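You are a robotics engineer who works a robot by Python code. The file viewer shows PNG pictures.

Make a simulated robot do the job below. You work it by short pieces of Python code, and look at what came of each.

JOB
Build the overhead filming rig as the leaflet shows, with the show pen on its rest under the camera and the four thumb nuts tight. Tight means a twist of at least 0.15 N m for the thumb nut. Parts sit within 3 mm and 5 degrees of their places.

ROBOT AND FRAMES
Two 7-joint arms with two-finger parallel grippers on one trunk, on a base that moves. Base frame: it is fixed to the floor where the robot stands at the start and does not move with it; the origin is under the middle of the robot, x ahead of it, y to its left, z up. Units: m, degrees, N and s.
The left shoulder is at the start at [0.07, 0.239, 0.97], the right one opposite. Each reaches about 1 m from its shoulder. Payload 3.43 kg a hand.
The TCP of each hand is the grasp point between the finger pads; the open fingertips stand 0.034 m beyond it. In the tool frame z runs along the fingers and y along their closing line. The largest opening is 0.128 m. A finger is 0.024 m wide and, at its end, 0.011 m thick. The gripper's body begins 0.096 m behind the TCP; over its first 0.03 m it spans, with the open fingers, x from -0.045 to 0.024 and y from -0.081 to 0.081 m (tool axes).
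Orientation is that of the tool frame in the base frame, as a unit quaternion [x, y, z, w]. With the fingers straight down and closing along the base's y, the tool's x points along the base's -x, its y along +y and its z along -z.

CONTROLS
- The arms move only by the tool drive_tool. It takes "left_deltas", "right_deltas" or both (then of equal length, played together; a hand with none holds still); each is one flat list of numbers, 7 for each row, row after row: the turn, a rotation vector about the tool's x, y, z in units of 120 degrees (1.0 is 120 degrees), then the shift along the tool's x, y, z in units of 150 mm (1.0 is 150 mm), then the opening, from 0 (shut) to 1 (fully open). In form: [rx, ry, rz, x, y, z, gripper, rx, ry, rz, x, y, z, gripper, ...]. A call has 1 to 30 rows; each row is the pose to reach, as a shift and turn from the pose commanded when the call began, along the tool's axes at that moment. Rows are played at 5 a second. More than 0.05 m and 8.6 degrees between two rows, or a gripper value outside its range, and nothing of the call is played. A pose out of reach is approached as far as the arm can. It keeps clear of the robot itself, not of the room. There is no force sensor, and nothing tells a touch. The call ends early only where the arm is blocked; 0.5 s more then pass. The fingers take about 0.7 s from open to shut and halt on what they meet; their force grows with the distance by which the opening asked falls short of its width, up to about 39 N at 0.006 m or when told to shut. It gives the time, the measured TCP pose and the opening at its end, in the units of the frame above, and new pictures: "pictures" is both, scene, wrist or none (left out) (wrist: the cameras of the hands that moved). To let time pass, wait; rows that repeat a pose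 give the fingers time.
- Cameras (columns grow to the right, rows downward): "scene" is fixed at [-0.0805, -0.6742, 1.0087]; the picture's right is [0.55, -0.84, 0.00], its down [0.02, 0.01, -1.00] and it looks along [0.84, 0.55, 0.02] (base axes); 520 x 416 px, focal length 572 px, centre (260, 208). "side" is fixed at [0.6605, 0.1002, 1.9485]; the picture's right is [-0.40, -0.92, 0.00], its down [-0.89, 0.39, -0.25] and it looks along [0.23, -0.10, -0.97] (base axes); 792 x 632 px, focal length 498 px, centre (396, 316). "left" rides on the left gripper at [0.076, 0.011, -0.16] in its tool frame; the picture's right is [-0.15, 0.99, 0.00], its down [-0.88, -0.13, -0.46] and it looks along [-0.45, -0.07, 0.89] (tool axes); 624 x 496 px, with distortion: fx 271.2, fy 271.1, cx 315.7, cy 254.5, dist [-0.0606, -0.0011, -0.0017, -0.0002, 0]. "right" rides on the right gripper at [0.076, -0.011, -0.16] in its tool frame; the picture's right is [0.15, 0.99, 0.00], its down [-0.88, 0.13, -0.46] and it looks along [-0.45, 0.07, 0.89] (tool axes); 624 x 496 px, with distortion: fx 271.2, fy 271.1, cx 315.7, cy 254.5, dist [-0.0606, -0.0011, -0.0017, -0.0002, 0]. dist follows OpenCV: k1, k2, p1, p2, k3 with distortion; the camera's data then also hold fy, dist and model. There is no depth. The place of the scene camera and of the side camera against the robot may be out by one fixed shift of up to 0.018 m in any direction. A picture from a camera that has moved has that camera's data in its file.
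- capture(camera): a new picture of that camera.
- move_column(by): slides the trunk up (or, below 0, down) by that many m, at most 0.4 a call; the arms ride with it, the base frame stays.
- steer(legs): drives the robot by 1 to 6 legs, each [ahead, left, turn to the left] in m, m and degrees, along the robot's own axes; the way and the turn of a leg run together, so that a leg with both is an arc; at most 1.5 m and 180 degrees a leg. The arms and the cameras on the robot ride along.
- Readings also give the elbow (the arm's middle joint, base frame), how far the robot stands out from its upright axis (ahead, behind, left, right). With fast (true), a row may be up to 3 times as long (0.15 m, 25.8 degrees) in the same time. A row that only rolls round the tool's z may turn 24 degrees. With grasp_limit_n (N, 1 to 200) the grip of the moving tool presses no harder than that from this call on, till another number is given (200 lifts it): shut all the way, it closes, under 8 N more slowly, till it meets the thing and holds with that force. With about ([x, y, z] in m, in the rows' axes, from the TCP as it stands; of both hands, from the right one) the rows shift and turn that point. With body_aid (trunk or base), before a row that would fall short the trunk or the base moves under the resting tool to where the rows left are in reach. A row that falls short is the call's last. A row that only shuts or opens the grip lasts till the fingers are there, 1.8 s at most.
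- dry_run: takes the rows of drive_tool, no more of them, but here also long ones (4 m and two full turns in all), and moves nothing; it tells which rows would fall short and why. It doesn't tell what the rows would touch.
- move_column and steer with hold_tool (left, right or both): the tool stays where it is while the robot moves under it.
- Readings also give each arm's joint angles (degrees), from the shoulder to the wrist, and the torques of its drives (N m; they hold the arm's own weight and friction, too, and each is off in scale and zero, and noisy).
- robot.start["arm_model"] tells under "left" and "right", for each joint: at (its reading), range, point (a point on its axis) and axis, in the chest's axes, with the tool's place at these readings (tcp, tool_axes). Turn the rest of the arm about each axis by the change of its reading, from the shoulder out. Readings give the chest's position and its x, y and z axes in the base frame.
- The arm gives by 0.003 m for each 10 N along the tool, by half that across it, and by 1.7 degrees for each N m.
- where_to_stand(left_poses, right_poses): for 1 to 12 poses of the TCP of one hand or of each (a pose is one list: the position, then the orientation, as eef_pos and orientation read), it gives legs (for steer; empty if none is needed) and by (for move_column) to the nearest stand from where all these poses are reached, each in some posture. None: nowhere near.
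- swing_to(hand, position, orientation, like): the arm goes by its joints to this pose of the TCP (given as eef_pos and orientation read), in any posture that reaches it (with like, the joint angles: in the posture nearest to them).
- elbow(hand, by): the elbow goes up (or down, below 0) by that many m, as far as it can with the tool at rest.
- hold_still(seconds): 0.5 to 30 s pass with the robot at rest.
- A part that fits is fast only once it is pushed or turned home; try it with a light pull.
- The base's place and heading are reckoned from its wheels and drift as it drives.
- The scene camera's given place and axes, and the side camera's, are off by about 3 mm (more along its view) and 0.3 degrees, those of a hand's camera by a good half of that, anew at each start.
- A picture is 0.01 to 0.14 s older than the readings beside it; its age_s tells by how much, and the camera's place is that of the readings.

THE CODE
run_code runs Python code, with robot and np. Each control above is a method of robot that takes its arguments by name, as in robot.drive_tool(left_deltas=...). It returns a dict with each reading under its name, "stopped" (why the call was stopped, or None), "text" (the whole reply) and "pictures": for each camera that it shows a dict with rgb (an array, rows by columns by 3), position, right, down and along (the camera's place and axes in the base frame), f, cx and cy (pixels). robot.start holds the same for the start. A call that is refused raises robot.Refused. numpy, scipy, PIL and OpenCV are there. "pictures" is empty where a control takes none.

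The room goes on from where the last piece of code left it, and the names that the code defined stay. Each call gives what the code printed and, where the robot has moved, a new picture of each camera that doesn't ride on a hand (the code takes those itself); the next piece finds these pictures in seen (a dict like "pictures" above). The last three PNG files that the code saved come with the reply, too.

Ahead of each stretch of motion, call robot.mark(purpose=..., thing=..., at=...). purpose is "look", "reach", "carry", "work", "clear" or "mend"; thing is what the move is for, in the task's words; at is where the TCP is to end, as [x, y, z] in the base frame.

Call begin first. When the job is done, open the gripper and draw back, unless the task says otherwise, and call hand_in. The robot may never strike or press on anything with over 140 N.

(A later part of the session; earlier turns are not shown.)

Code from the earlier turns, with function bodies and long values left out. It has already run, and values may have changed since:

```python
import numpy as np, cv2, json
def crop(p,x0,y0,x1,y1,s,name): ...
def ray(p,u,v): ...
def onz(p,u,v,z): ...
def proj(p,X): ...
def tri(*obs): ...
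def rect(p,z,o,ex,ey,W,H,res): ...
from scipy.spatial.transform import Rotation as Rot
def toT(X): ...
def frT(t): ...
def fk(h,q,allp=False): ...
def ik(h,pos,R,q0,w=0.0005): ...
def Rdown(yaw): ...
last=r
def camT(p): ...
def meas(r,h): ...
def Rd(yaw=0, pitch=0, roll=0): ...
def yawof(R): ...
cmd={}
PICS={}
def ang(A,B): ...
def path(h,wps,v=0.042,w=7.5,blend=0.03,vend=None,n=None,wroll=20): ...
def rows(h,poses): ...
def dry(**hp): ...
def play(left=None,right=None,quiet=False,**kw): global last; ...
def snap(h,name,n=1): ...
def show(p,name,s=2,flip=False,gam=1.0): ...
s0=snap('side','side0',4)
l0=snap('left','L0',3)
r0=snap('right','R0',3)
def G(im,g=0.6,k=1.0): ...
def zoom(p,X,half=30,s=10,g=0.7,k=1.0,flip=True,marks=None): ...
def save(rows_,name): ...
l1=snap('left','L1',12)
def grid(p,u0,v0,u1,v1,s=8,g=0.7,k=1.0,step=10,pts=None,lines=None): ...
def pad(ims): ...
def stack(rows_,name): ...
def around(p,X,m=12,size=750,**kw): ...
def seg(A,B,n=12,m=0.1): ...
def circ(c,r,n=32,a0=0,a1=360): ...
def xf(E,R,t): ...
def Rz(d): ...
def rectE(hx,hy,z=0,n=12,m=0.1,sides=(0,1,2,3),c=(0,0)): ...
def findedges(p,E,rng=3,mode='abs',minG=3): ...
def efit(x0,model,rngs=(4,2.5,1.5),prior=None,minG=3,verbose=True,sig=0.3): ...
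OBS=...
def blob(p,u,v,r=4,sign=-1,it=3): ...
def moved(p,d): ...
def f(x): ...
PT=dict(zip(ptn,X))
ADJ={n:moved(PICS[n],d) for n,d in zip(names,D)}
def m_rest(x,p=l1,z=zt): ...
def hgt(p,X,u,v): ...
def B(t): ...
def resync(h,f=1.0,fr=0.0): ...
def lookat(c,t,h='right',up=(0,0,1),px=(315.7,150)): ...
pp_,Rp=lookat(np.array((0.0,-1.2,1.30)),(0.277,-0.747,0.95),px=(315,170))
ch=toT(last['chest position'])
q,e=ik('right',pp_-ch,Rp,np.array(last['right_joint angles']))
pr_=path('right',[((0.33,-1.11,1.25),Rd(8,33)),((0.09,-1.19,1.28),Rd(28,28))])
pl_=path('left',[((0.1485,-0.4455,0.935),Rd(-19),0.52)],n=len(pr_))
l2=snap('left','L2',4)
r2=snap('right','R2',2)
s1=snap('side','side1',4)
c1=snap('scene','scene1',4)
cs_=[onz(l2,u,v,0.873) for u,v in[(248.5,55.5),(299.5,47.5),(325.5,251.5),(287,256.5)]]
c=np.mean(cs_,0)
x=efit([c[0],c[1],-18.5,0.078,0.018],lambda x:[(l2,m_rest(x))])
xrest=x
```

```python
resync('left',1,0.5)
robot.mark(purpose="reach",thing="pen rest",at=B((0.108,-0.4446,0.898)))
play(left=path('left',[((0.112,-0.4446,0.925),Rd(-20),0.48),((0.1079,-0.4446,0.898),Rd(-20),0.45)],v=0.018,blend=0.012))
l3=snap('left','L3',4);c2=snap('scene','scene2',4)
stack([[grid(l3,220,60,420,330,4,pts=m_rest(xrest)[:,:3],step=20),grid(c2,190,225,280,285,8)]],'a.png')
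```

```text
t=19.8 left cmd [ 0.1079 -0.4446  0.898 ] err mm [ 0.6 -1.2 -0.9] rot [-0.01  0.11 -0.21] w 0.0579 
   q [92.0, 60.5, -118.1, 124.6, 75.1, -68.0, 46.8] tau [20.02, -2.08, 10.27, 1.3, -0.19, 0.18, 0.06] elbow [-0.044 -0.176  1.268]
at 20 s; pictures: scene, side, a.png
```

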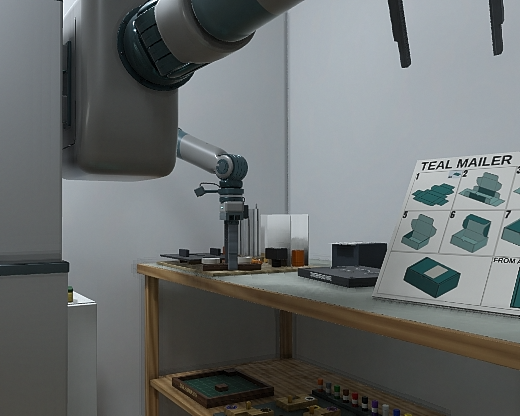

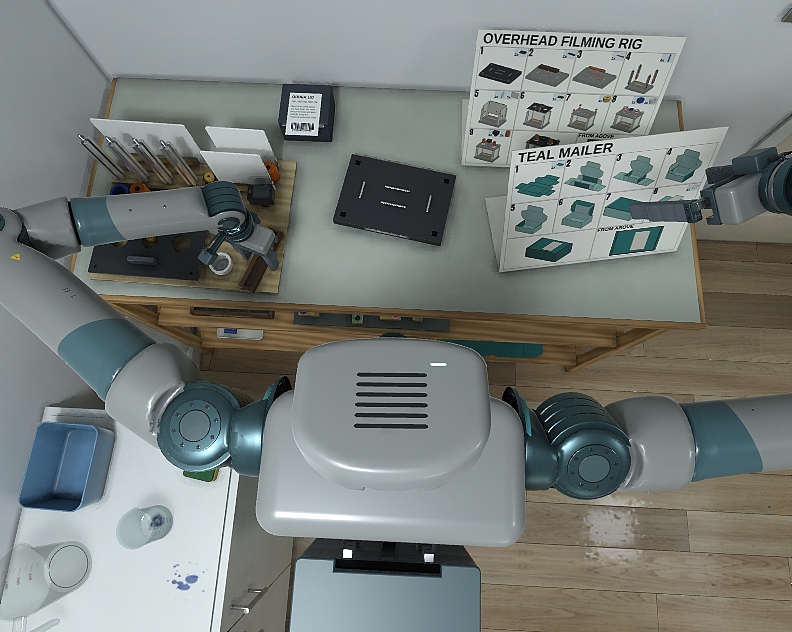

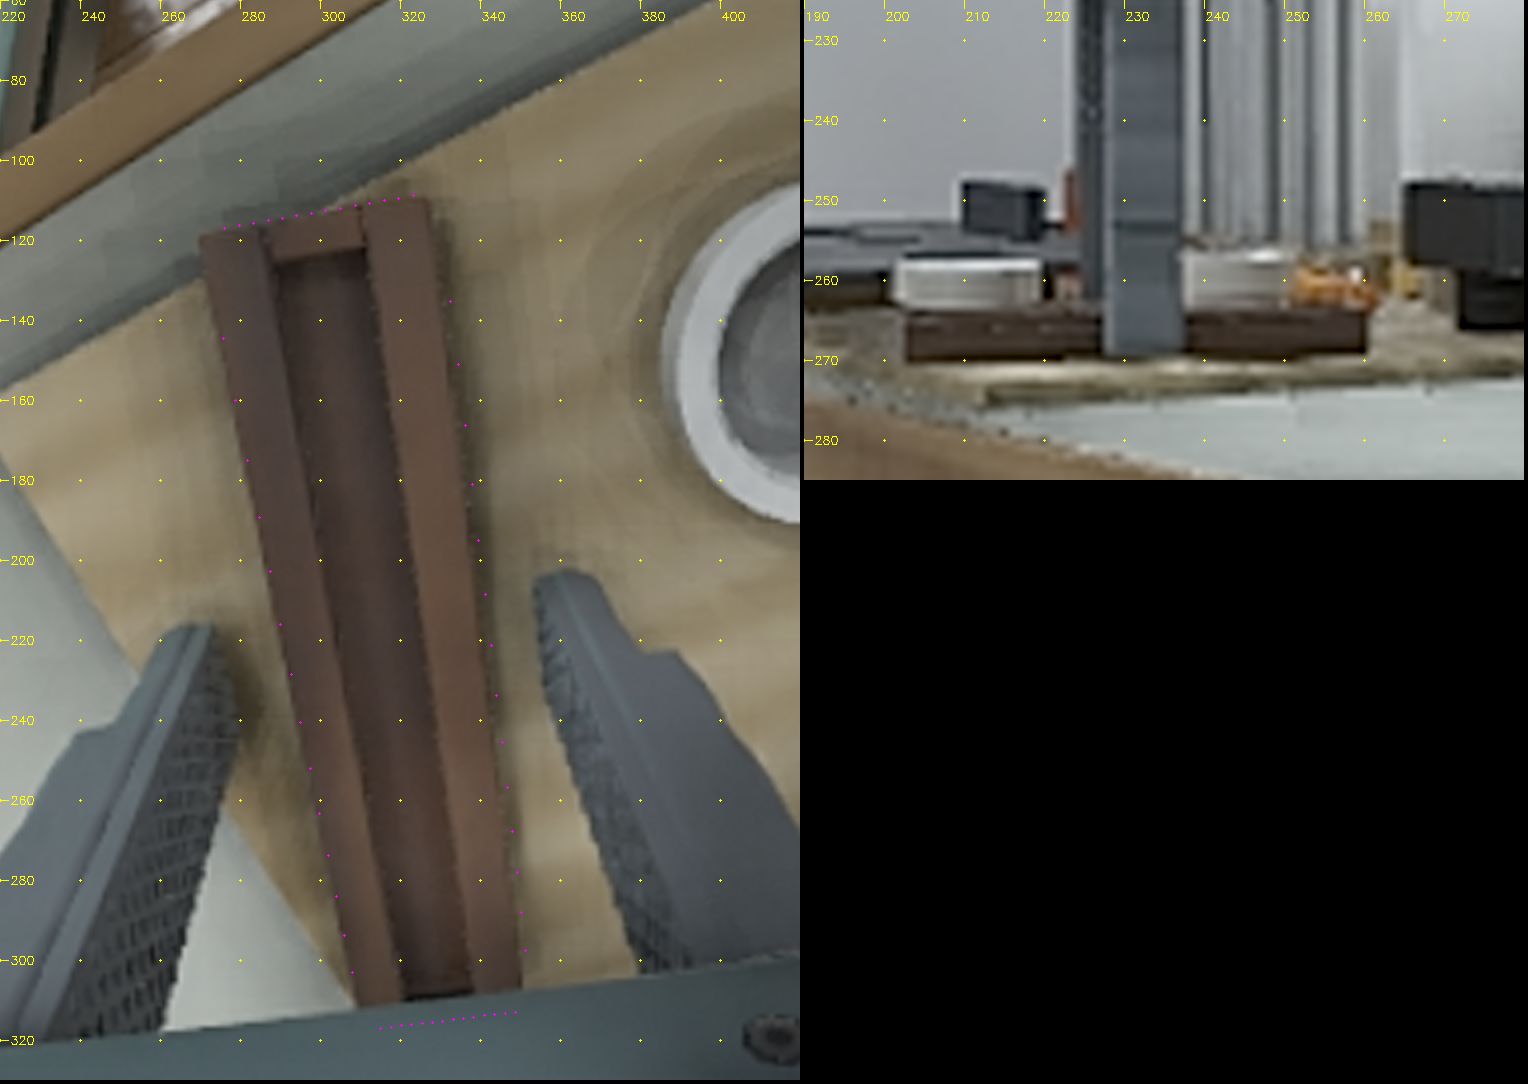

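```python
def grip(g,h='left',**kw):
    return play(**{h:[(cmd[h][0],cmd[h][1],g)]},**kw)
robot.mark(purpose="reach",thing="pen rest",at=B((0.108,-0.4446,0.898)))
grip(0.0,grasp_limit_n=25)
l4=snap('left','L4',4); l4['w']=last['left_grip_width']
l0['w']=l1['w']=0.1281;l2['w']=0.067;l3['w']=0.0579
# mount as given
Ms=[]
for p in(l0,l1,l2,l3,l4):
    P_,R_=p['meas']; Ms.append(np.r_[R_.T@(p['position']-P_),Rot.from_matrix(R_.T@np.stack([p['right'],p['down'],p['along']],1)).as_rotvec()])
Ms=np.array(Ms);print(Ms)
M0p=Ms[:,:3].mean(0);M0R=Rot.from_rotvec(Ms[:,3:].mean(0)).as_matrix()
def toolcam(p,Mp=None,MR=None):
    q=dict(p); Mp=M0p if Mp is None else Mp; MR=M0R if MR is None else MR
    q['position']=Mp;q['right'],q['down'],q['along']=MR.T; return q
def padE(w,zt=0.034,hx=0.012):
    E=[]
    for s in(-1,1):
        E+=[seg((hx,s*w/2,zt),(-hx,s*w/2,zt),6),seg((-hx,s*w/2,zt),(-hx,s*w/2,zt-0.05),10),seg((hx,s*w/2,zt),(hx,s*w/2,zt-0.05),10),seg((hx,s*w/2,zt),(hx,s*(w/2+0.011),zt),5)]
    return np.vstack(E)
stack([[grid(toolcam(l1),190,200,260,290,7,g=.55,pts=padE(.1281)[:,:3]),grid(toolcam(l1),380,180,450,270,7,g=.55,pts=padE(.1281)[:,:3])],[grid(toolcam(l3),245,190,385,290,6,g=.55,pts=padE(.0579)[:,:3]),grid(toolcam(l4),255,190,375,290,6,g=.55,pts=padE(l4['w'])[:,:3])]],'a.png')
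```

```text
t=21.2 left cmd [ 0.1079 -0.4446  0.898 ] err mm [ 0.8 -1.5 -1.8] rot [-0.11 -0.01 -0.21] w 0.0355 
   q [91.9, 60.5, -118.0, 124.6, 75.1, -67.9, 46.9] tau [20.61, -1.12, 10.34, 1.49, -0.12, 0.24, 0.13] elbow [-0.044 -0.176  1.268]
[[ 0.0748  0.0113 -0.16   -0.3476 -0.4036  1.6827]
 [ 0.075   0.0115 -0.1603 -0.351  -0.4048  1.6815]
 [ 0.0737  0.0111 -0.1591 -0.35   -0.4062  1.6828]
 [ 0.0749  0.0098 -0.1605 -0.3475 -0.4024  1.6836]
 [ 0.0748  0.0097 -0.1611 -0.3481 -0.4034  1.6804]]
at 21 s; pictures: scene, side, a.png
```

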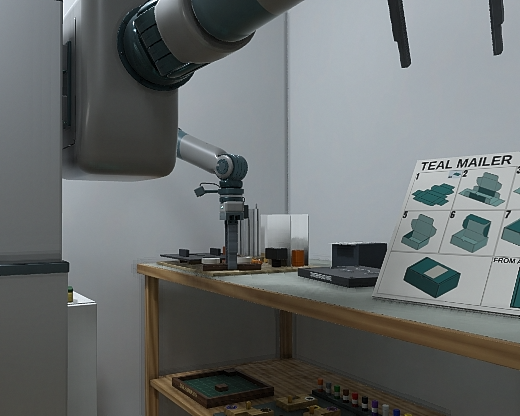

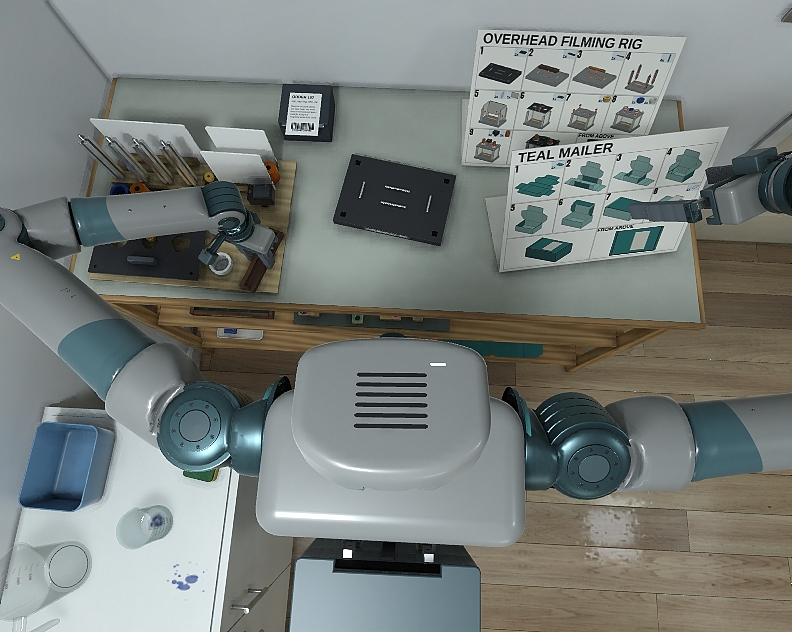

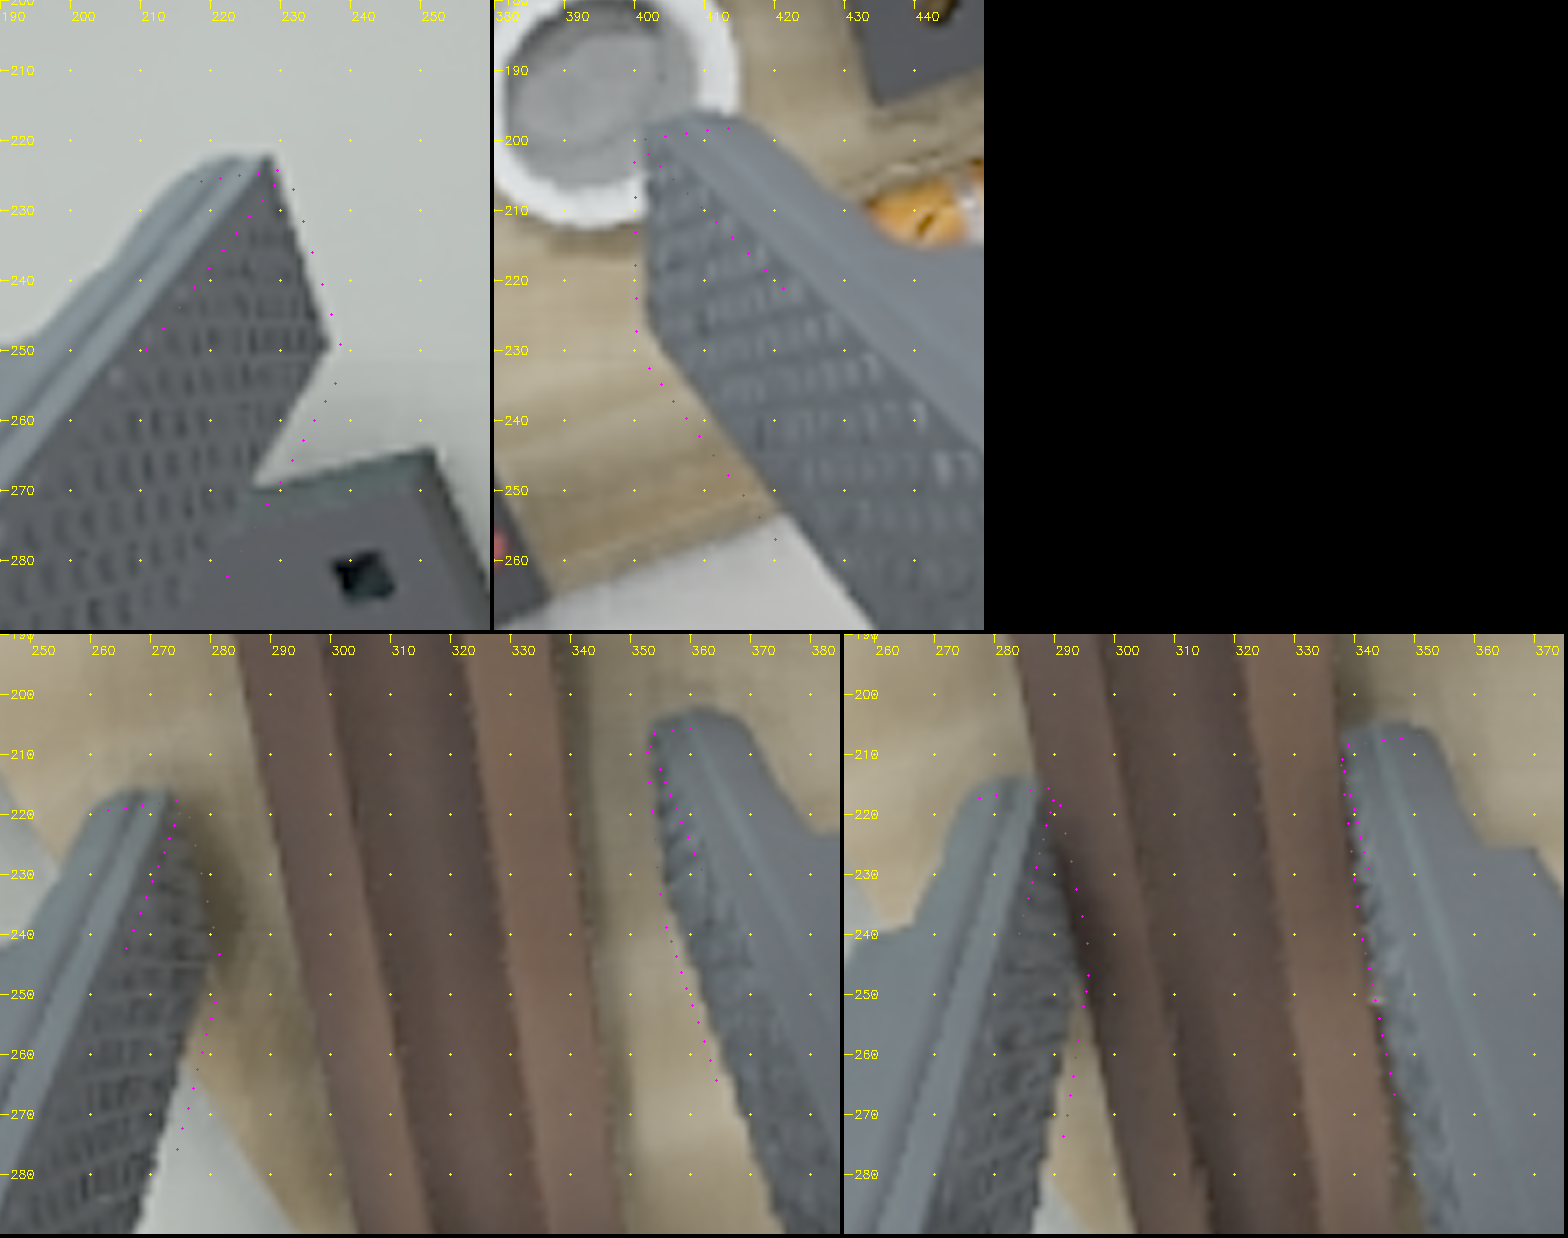

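```python
MpN=np.array([0.0755,0.011,-0.160])
def mount(x): return MpN+x[:3], Rot.from_rotvec(x[3:6]).as_matrix()@M0R
def m_f(x):
    Mp,MR=mount(x); out=[]
    for p,sides in((l0,(-1,1)),(l1,(-1,1)),(l2,(-1,1)),(l3,(-1,))):
        q=toolcam(p,Mp,MR); w=p['w']+x[6]; E=[]; hx=x[7]; tp=x[8]
        for s in sides:
            E+=[seg((hx,s*w/2,.034),(-hx,s*w/2,.034),6,0.2),seg((-hx,s*w/2,.034),(-hx-tp,s*w/2,-0.016),12)]
            if p['w']>0.1: E+=[seg((hx,s*w/2,.034),(hx+tp,s*w/2,-0.016),12)]
        out.append((q,np.vstack(E)))
    return out
for p in(l0,l1,l2,l3): findedges(p,m_rest(xrest))
xm=efit([-0.002,0,0,0,0,0,0.0018,0.012,0],m_f,rngs=(2,1.5,1.2),prior=lambda x:np.r_[x[:3]/0.002,x[3:6]/0.003,(x[7]-0.012)/0.001,x[8]/0.003]);print(xm)
Mp,MR=mount(xm)
mm=m_f(xm)
stack([[grid(mm[1][0],170,200,260,310,6,g=.55,pts=mm[1][1][:,:3]),grid(mm[1][0],380,180,470,290,6,g=.55,pts=mm[1][1][:,:3]),grid(mm[2][0],235,200,290,310,6,g=.55,pts=mm[2][1][:,:3])]],'a.png')
def m_h(x): return [(toolcam(l4,Mp,MR),xf(rectE(0.0784,x[3],0,14,sides=(0,1,2)),Rz(x[2]),np.array([x[0],x[1],x[4]])))]
xh=efit([0,0,0,0.018,0.024],m_h,prior=lambda x:[(x[3]-0.0181)/0.0002,(x[4]-0.024)/0.0015]);print(xh)
stack([[around(m_h(xh)[0][0],m_h(xh)[0][1][:,:3],size=900)]],'b.png')
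```

```text
[59/60 med 0.10] [57/60 med 0.10] [36/36 med 0.11] [15/18 med 0.19] 
 sd [0.0003 0.0003 0.0003 0.0012 0.0019 0.001  0.0002 0.0001 0.0001]
[-0.0028 -0.      0.0011  0.0008 -0.0035  0.0006  0.0013  0.0117 -0.    ]
[33/42 med 0.24] 
 sd [0.0001 0.0001 0.0825 0.0001 0.0012]
[ 0.0009  0.0002 -0.2643  0.0182  0.0237]
at 21 s; pictures: a.png, b.png
```

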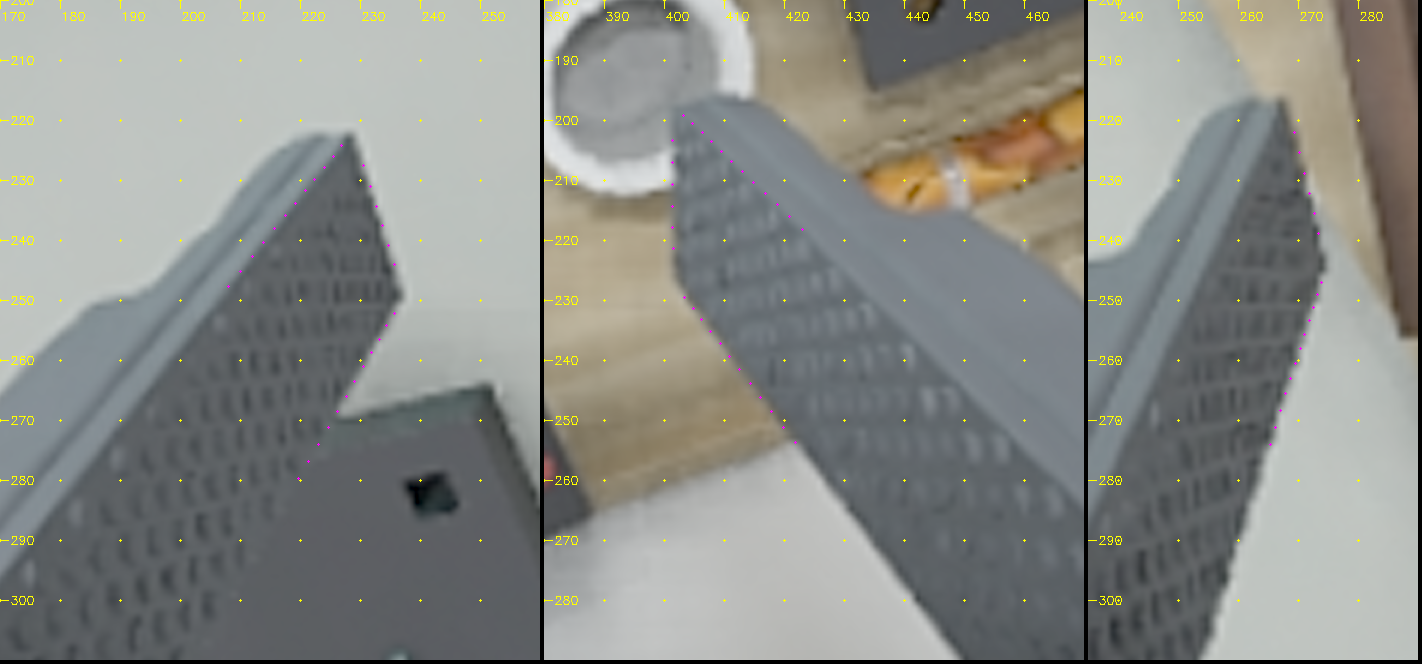

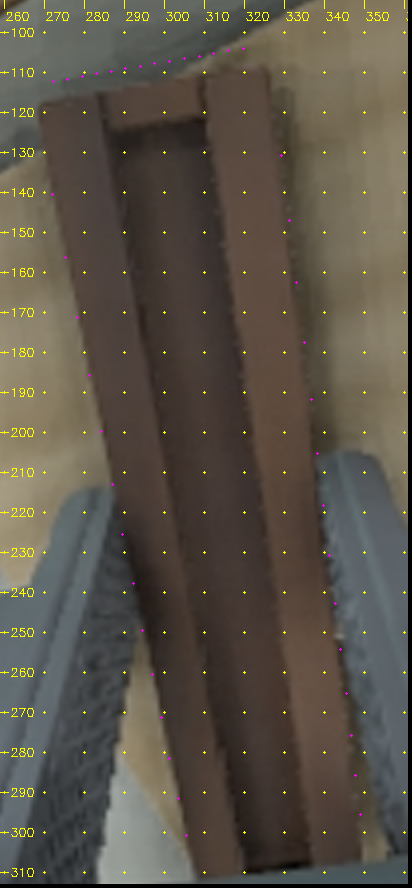

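```python
xh=efit([-0.003,0,0,0.018,0.024],m_h,rngs=(2,1.5),prior=lambda x:[(x[3]-0.0181)/0.0002,(x[4]-0.024)/0.0015]);print(xh)
def withtool(p,P_,R_):
    q=dict(p); q['position']=P_+R_@Mp; q['right'],q['down'],q['along']=(R_@MR).T; q['tool']=(P_,R_); return q
def lsnap(name,n=4):
    p=snap('left',name,n); p['w']=last['left_grip_width']
    Rc=np.stack([p['right'],p['down'],p['along']],1); R_=Rot.from_matrix(Rc@M0R.T).as_matrix(); P_=p['position']-R_@M0p
    p['raw']=(P_,R_); P_=(P_+p['meas'][0])/2
    findedges(p,circ(P_+R_[:,2]*0.05,0.01,4))
    p=withtool(p,P_,R_); PICS[name]=p; return p
bc=np.mean([PT[k] for k in('hFL','hFR','hBL','hBR')],0); d=PT['hFL']+PT['hBL']-PT['hFR']-PT['hBR']; byaw=np.degrees(np.arctan2(-d[0],d[1])); print(bc,byaw)
robot.mark(purpose="carry",thing="pen rest",at=B((bc[0],bc[1],0.91)))
pl_=path('left',[((0.108,-0.447,0.955),Rd(-20),0),((0.19,-0.60,0.99),Rd(-62)),((bc[0],bc[1],0.965),Rd(byaw-90))])
dry(left=pl_); play(left=pl_)
l5=lsnap('L5'); 
stack([[grid(l5,60,0,580,330,3,step=20,pts=[PT[k] for k in('hFL','hFR','hBL','hBR','mL')])]],'a.png')
```

```text
[38/42 med 0.26] 
 sd [0.0001 0.0001 0.0884 0.0001 0.0012]
[-0.0017 -0.0001 -0.2105  0.0181  0.0243]
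[ 0.277  -0.7476  0.869 ] -10.522857489839982
every row is in reach
t=25.2 left cmd [ 0.277  -0.7476  0.965 ] err mm [-0.8 -1.9 -1.5] rot [-0.05 -0.25 -0.04] w 0.0355 
   q [93.6, 15.4, -107.7, 88.4, 93.8, -73.0, -28.4] tau [31.29, -0.44, 11.69, -1.87, -0.15, 0.18, 0.09] elbow [ 0.139 -0.451  1.296]
at 25 s; pictures: scene, side, a.png
```

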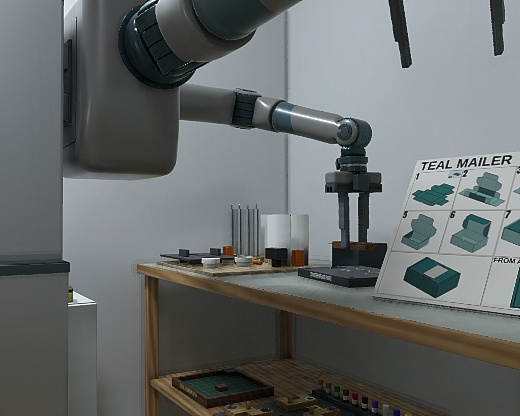

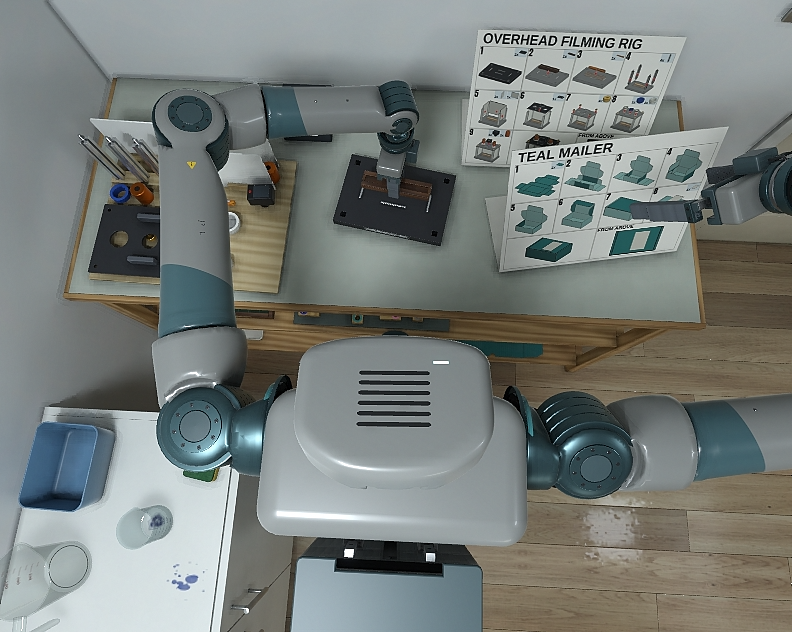

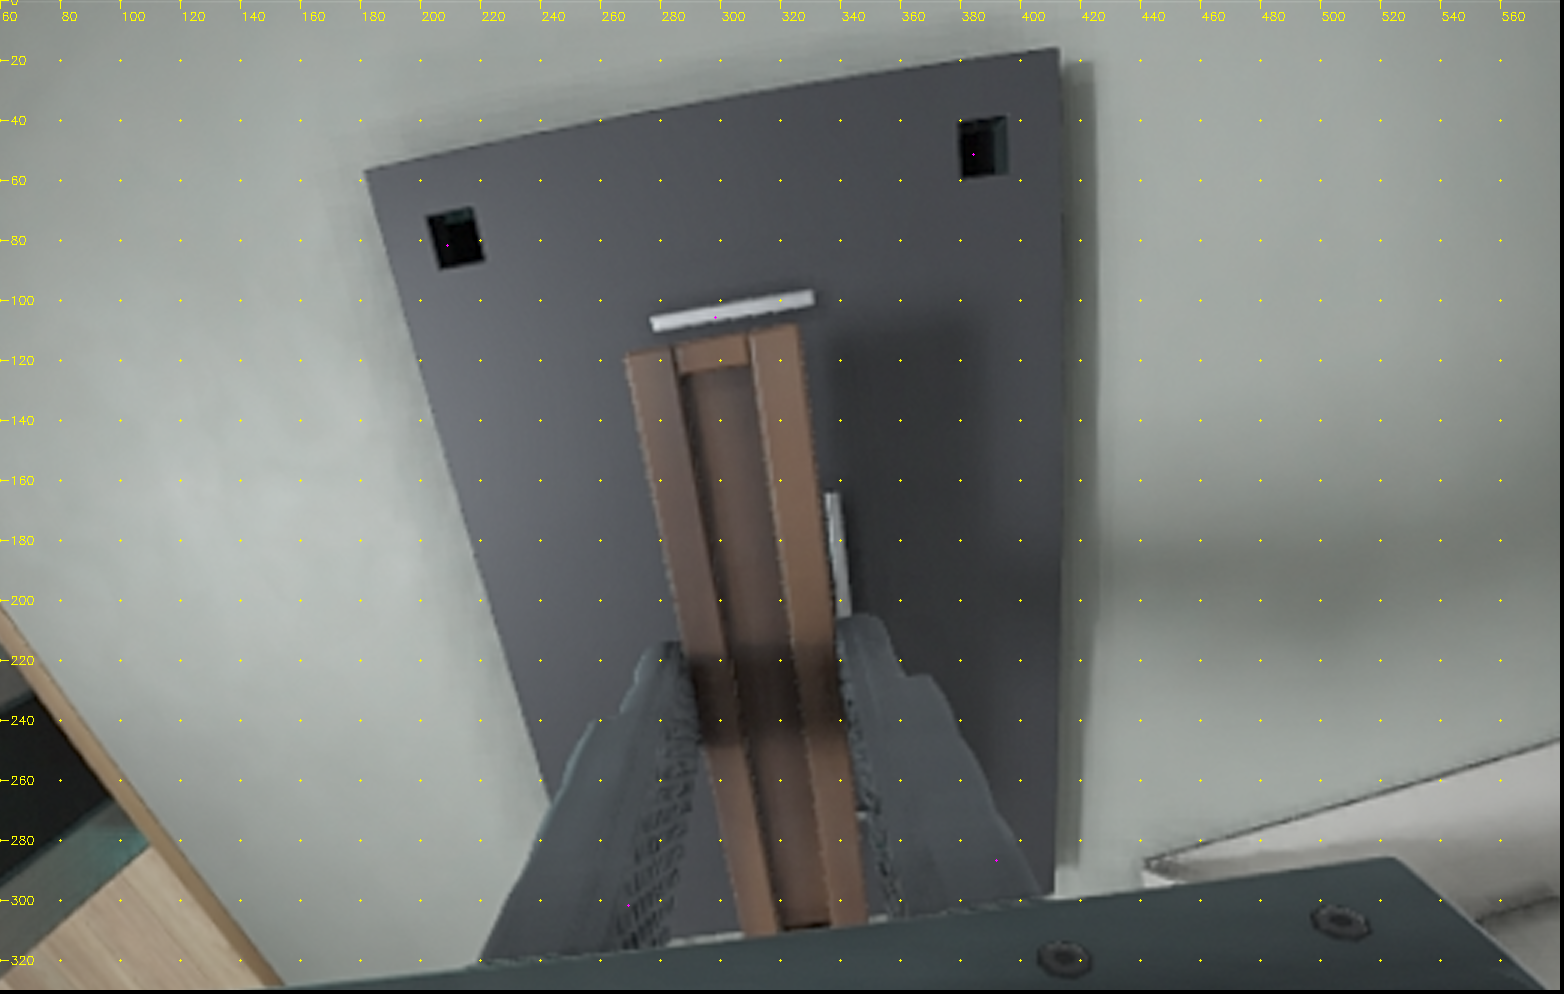

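```python
HX,HY=0.07,0.11
def holeE(sx,sy,hh,hx=None,hy=None,n=5): return rectE(hh,hh,0,n,0.25,c=(sx*(hx or HX),sy*(hy or HY)))
def m_b(x,p=l5):
    bx,by=x[5],x[6]
    E=np.vstack([holeE(-1,1,x[4]),holeE(1,1,x[4]),seg((-bx,by,0),(bx,by,0),20),seg((-bx,by,0),(-bx,-0.04,0),20),seg((bx,by,0),(bx,-0.08,0),20)])
    return [(p,xf(E,Rz(x[3]),x[:3]))]
a_,b_=onz(l5,211.5,79.5,0.869),onz(l5,387.5,49,0.869);print(a_,b_,np.linalg.norm(a_-b_))
yw=np.degrees(np.arctan2(*(b_-a_)[[1,0]]));c=(a_+b_)/2-Rz(yw)@[0,HY,0]
xb=efit([c[0],c[1],0.87,yw,0.0066,0.09,0.13],m_b);print(xb)
def inB(X,xb): return Rz(-xb[3])@(np.array(X)-xb[:3])
print('ribs',[inB(onz(l5,u,v,xb[2]+0.003),xb) for u,v in[(277,105.5),(278,110.3),(331,96.5),(331.7,101.5),(335,164),(340,163.5),(344,205)]])
xh5=efit(xh,lambda x:[(toolcam(l5,Mp,MR),m_h(x)[0][1])],rngs=(2,1.5),prior=lambda x:[(x[3]-0.0181)/0.0002,(x[4]-0.024)/0.0015]);print(xh5)
E=m_b(xb)[0][1][:,:3]
stack([[grid(l5,175,45,245,105,8,pts=E),grid(l5,360,10,420,70,8,pts=E)],[grid(l5,265,85,355,215,7,pts=E)]],'a.png')
print(l5['tool'][0],l5['raw'][0],l5['meas'][0],cmd['left'][0]); print(Rot.from_matrix(l5['tool'][1]@cmd['left'][1].T).as_rotvec(degrees=True))
```

```text
[ 0.2305 -0.6253  0.869 ] [ 0.3692 -0.6514  0.869 ] 0.14112069827162058
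[93/100 med 0.11] 
 sd [0.0001 0.0001 0.0002 0.0279 0.     0.0001 0.0001]
[  0.2796  -0.7469   0.8709 -10.6705   0.0065   0.0898   0.13  ]
ribs [array([-0.0218,  0.0829,  0.003 ]), array([-0.0217,  0.0793,  0.003 ]), array([0.0223, 0.0829, 0.003 ]), array([0.0225, 0.0793, 0.003 ]), array([0.0194, 0.03  , 0.003 ]), array([0.0238, 0.0298, 0.003 ]), array([ 0.0235, -0.0083,  0.003 ])]
[38/42 med 0.21] 
 sd [0.0001 0.0001 0.073  0.0001 0.0012]
[-0.0018 -0.0004 -0.1379  0.0179  0.0249]
[ 0.2762 -0.7489  0.9626] [ 0.2763 -0.7483  0.9617] [ 0.2762 -0.7495  0.9635] [ 0.277  -0.7476  0.965 ]
[-0.2078 -0.0993 -0.0419]
at 25 s; pictures: a.png
```

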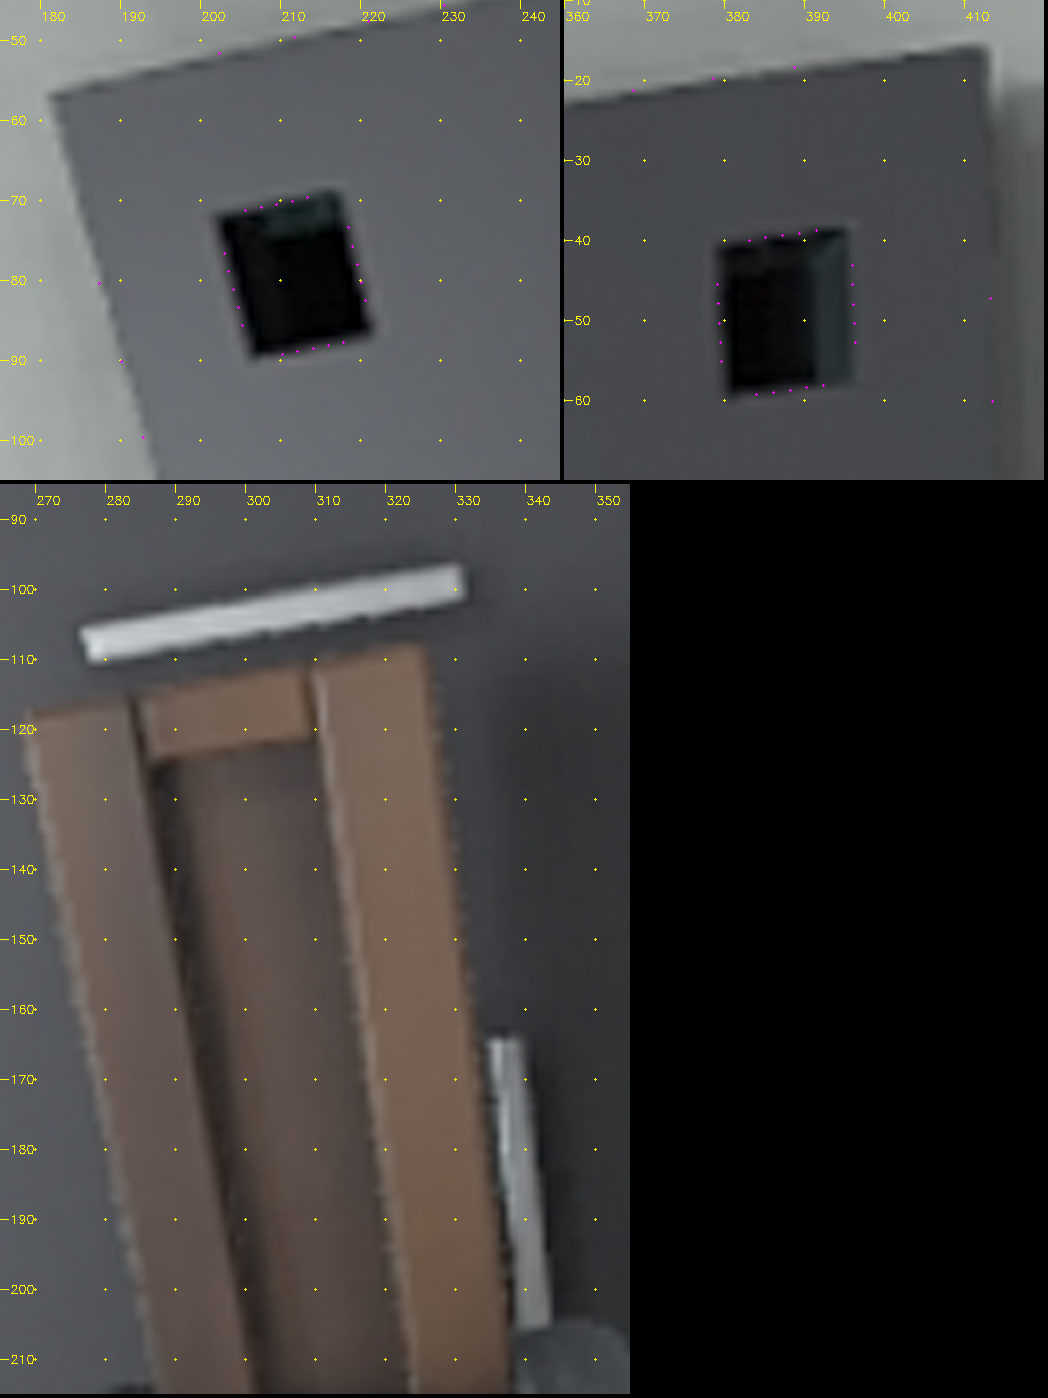

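```python
def sync(p,fr=0.5,fy=1.0):
    """take the picture's tool pose as the commanded one"""
    P_,R_=p['tool']; cmd['left'][0]=P_.copy(); rv=Rot.from_matrix(R_@cmd['left'][1].T).as_rotvec()*np.array([fr,fr,fy])
    cmd['left'][1]=Rot.from_rotvec(rv).as_matrix()@cmd['left'][1]
sync(l5)
Rt=Rd(xb[3]-90-0.15); Pt=xb[:3]-Rt@np.array([-0.0014,-0.0003,0.0405]);print(Pt)
play(left=path('left',[(Pt+[0,0,0.007],Rt)],v=0.018))
l6=lsnap('L6')
def m_b2(x,p):
    bx,by=0.09,0.13
    E=np.vstack([holeE(-1,1,.0065),holeE(1,1,.0065),seg((-bx,by,0),(bx,by,0),20),seg((-bx,by,0),(-bx,-0.04,0),20),seg((bx,by,0),(bx,-0.04,0),20)])
    return [(p,xf(E,Rz(x[3]),x[:3]))]
xb6=efit(xb[:4],lambda x:m_b2(x,l6));print(xb6)
P_,R_=l6['tool'];print('rest in base',inB(P_+R_@np.array([-0.0014,-0.0003,0.0405]),xb6),yawof(R_)+90-xb6[3])
stack([[grid(l6,120,0,480,320,4,step=20,pts=m_b2(xb6,l6)[0][1][:,:3])]],'a.png')
```

```text
[ 0.2802 -0.7456  0.9114]
t=26.6 left cmd [ 0.2802 -0.7456  0.9184] err mm [0.3 1.1 2.1] rot [ 0.34 -0.12 -0.11] w 0.0355 
   q [89.8, 14.8, -108.9, 85.6, 91.0, -71.2, -30.0] tau [31.72, -0.9, 11.34, -1.47, -0.09, 0.08, 0.07] elbow [ 0.142 -0.453  1.265]
[96/100 med 0.10] 
 sd [0.     0.     0.0001 0.0247]
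[  0.2796  -0.7476   0.871  -10.6594]
rest in base [0.0008 0.002  0.0086] -0.30238571682670035
at 27 s; pictures: scene, side, a.png
```

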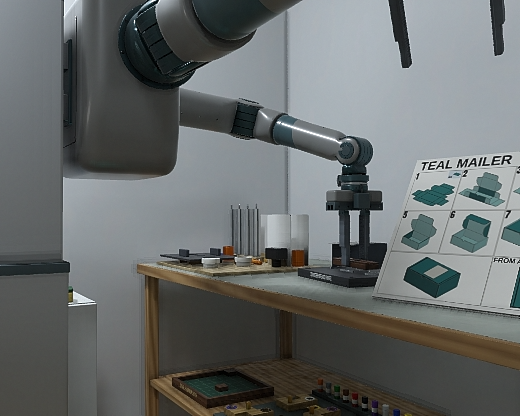

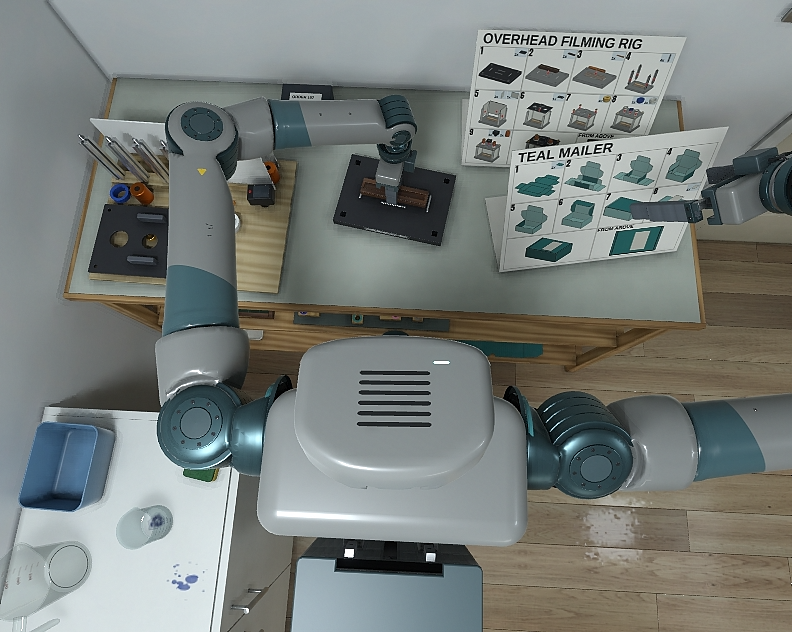

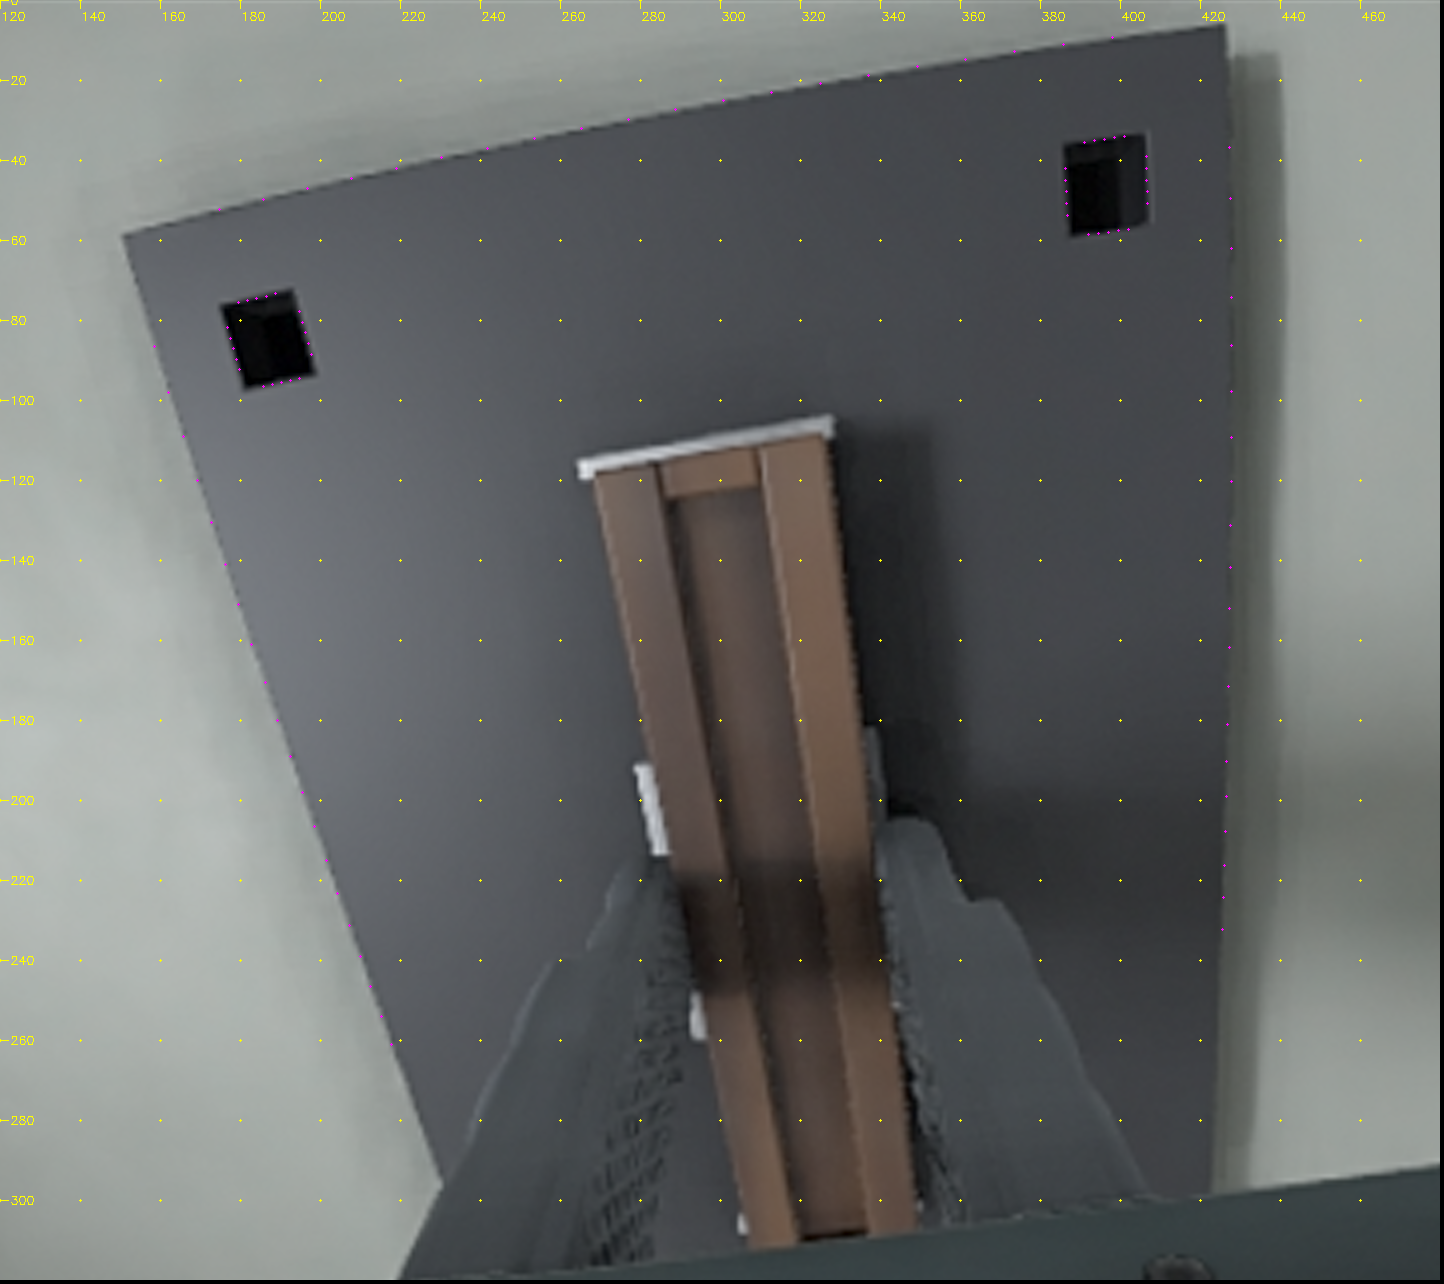

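```python
sync(l6)
Rt=Rd(xb6[3]-90); Pt=xb6[:3]-Rt@np.array([-0.0014,-0.0003,0.0405]);print(Pt)
play(left=[(Pt+[0,0,0.0065],Rt,0),(Pt+[0,0,0.005],Rt,0),(Pt+[0,0,0.002],Rt,0),(Pt+[0,0,-0.0005],Rt,0)])
l7=lsnap('L7')
xb7=efit(xb6,lambda x:m_b2(x,l7));print(xb7)
xh7=efit(xh,lambda x:[(toolcam(l7,Mp,MR),m_h(x)[0][1])],rngs=(2,1.5),prior=lambda x:[(x[3]-0.0181)/0.0002,(x[4]-0.024)/0.0015]);print(xh7)
P_,R_=l7['tool'];print('rest in base',inB(P_+R_@np.array([-0.0014,-0.0003,0.0405]),xb7),yawof(R_)+90-xb7[3])
c3=snap('scene','c',4)
stack([[grid(l7,240,80,380,320,4,step=20),grid(c3,295,240,385,295,9)]],'a.png')
```

```text
[ 0.2802 -0.7463  0.9115]
t=27.8 left cmd [ 0.2802 -0.7463  0.911 ] err mm [-0.5 -0.1  0.6] rot [ 0.16  0.02 -0.16] w 0.0355 
   q [89.0, 14.5, -109.1, 85.3, 90.3, -70.8, -29.8] tau [31.4, -1.93, 11.32, -1.05, -0.24, 0.24, 0.21] elbow [ 0.141 -0.458  1.262]
[95/100 med 0.19] 
 sd [0.     0.     0.0001 0.025 ]
[  0.28    -0.748    0.8708 -10.7107]
[41/42 med 0.12] 
 sd [0.0001 0.0001 0.0655 0.0001 0.0012]
[-0.0008 -0.0001 -0.2214  0.0181  0.0242]
rest in base [-0.0001  0.0002 -0.0006] -0.2836947513717867
at 28 s; pictures: scene, side, a.png
```

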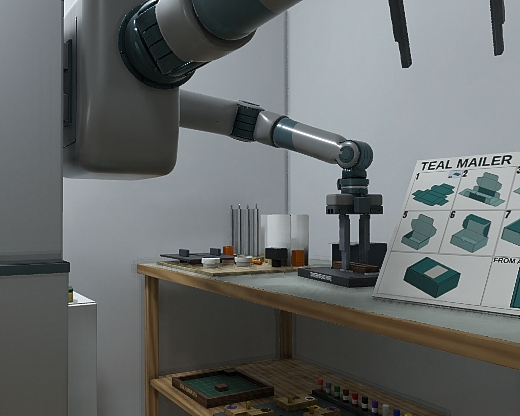

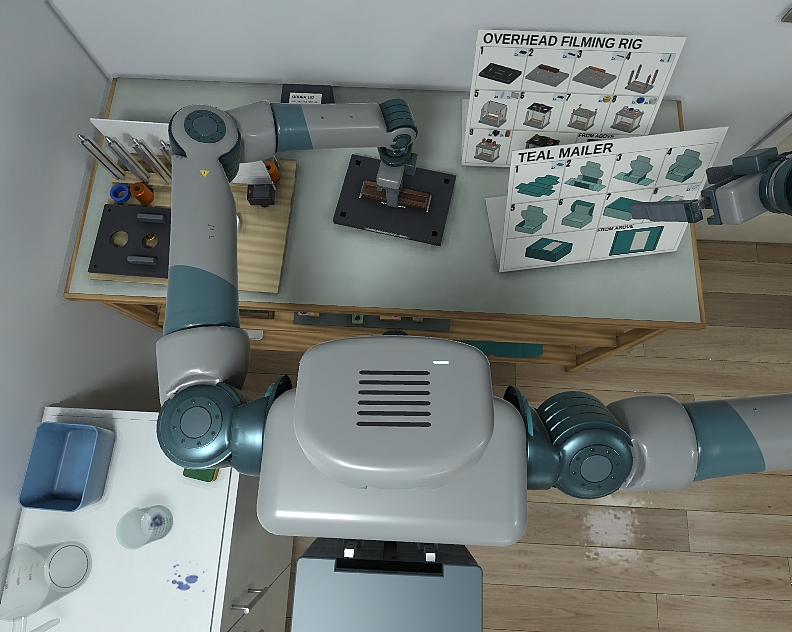

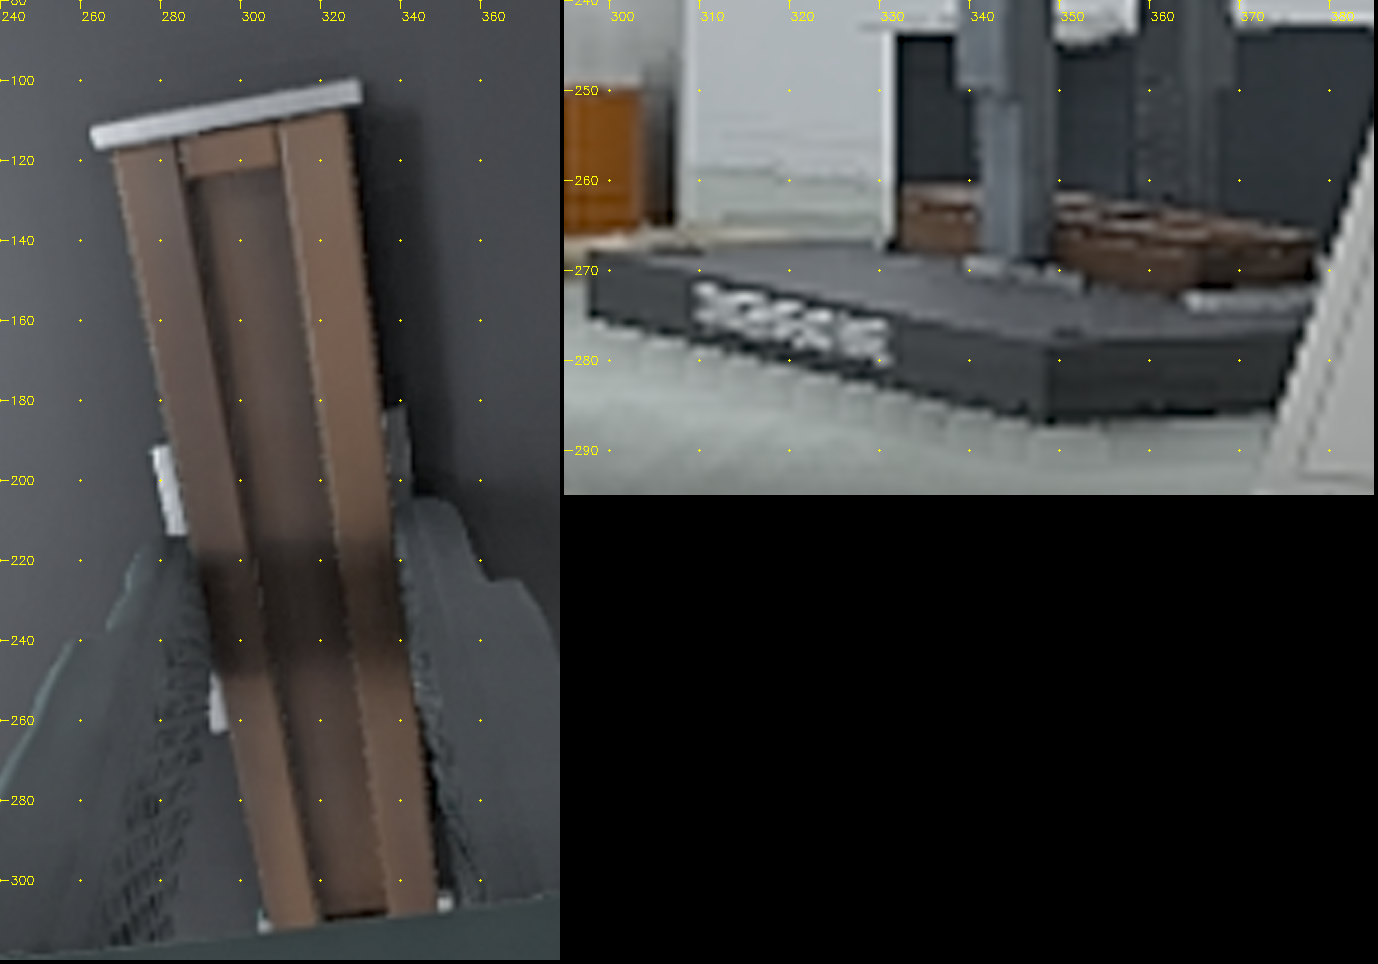

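```python
stack([[grid(l2,275,225,335,265,12,g=.5),grid(l2,240,40,310,80,11,g=.5)],[grid(l2,420,185,600,300,8,g=.8)]],'a.png')
stack([[grid(l4,440,150,624,310,8,g=.7)]],'b.png')
stack([[grid(s0,165,185,245,215,16,g=.8)],[grid(r0,492,245,548,272,20,g=.8)],[grid(c1,215,248,275,272,20,g=.8)]],'c.png')
```

```text
at 28 s; pictures: a.png, b.png, c.png
```

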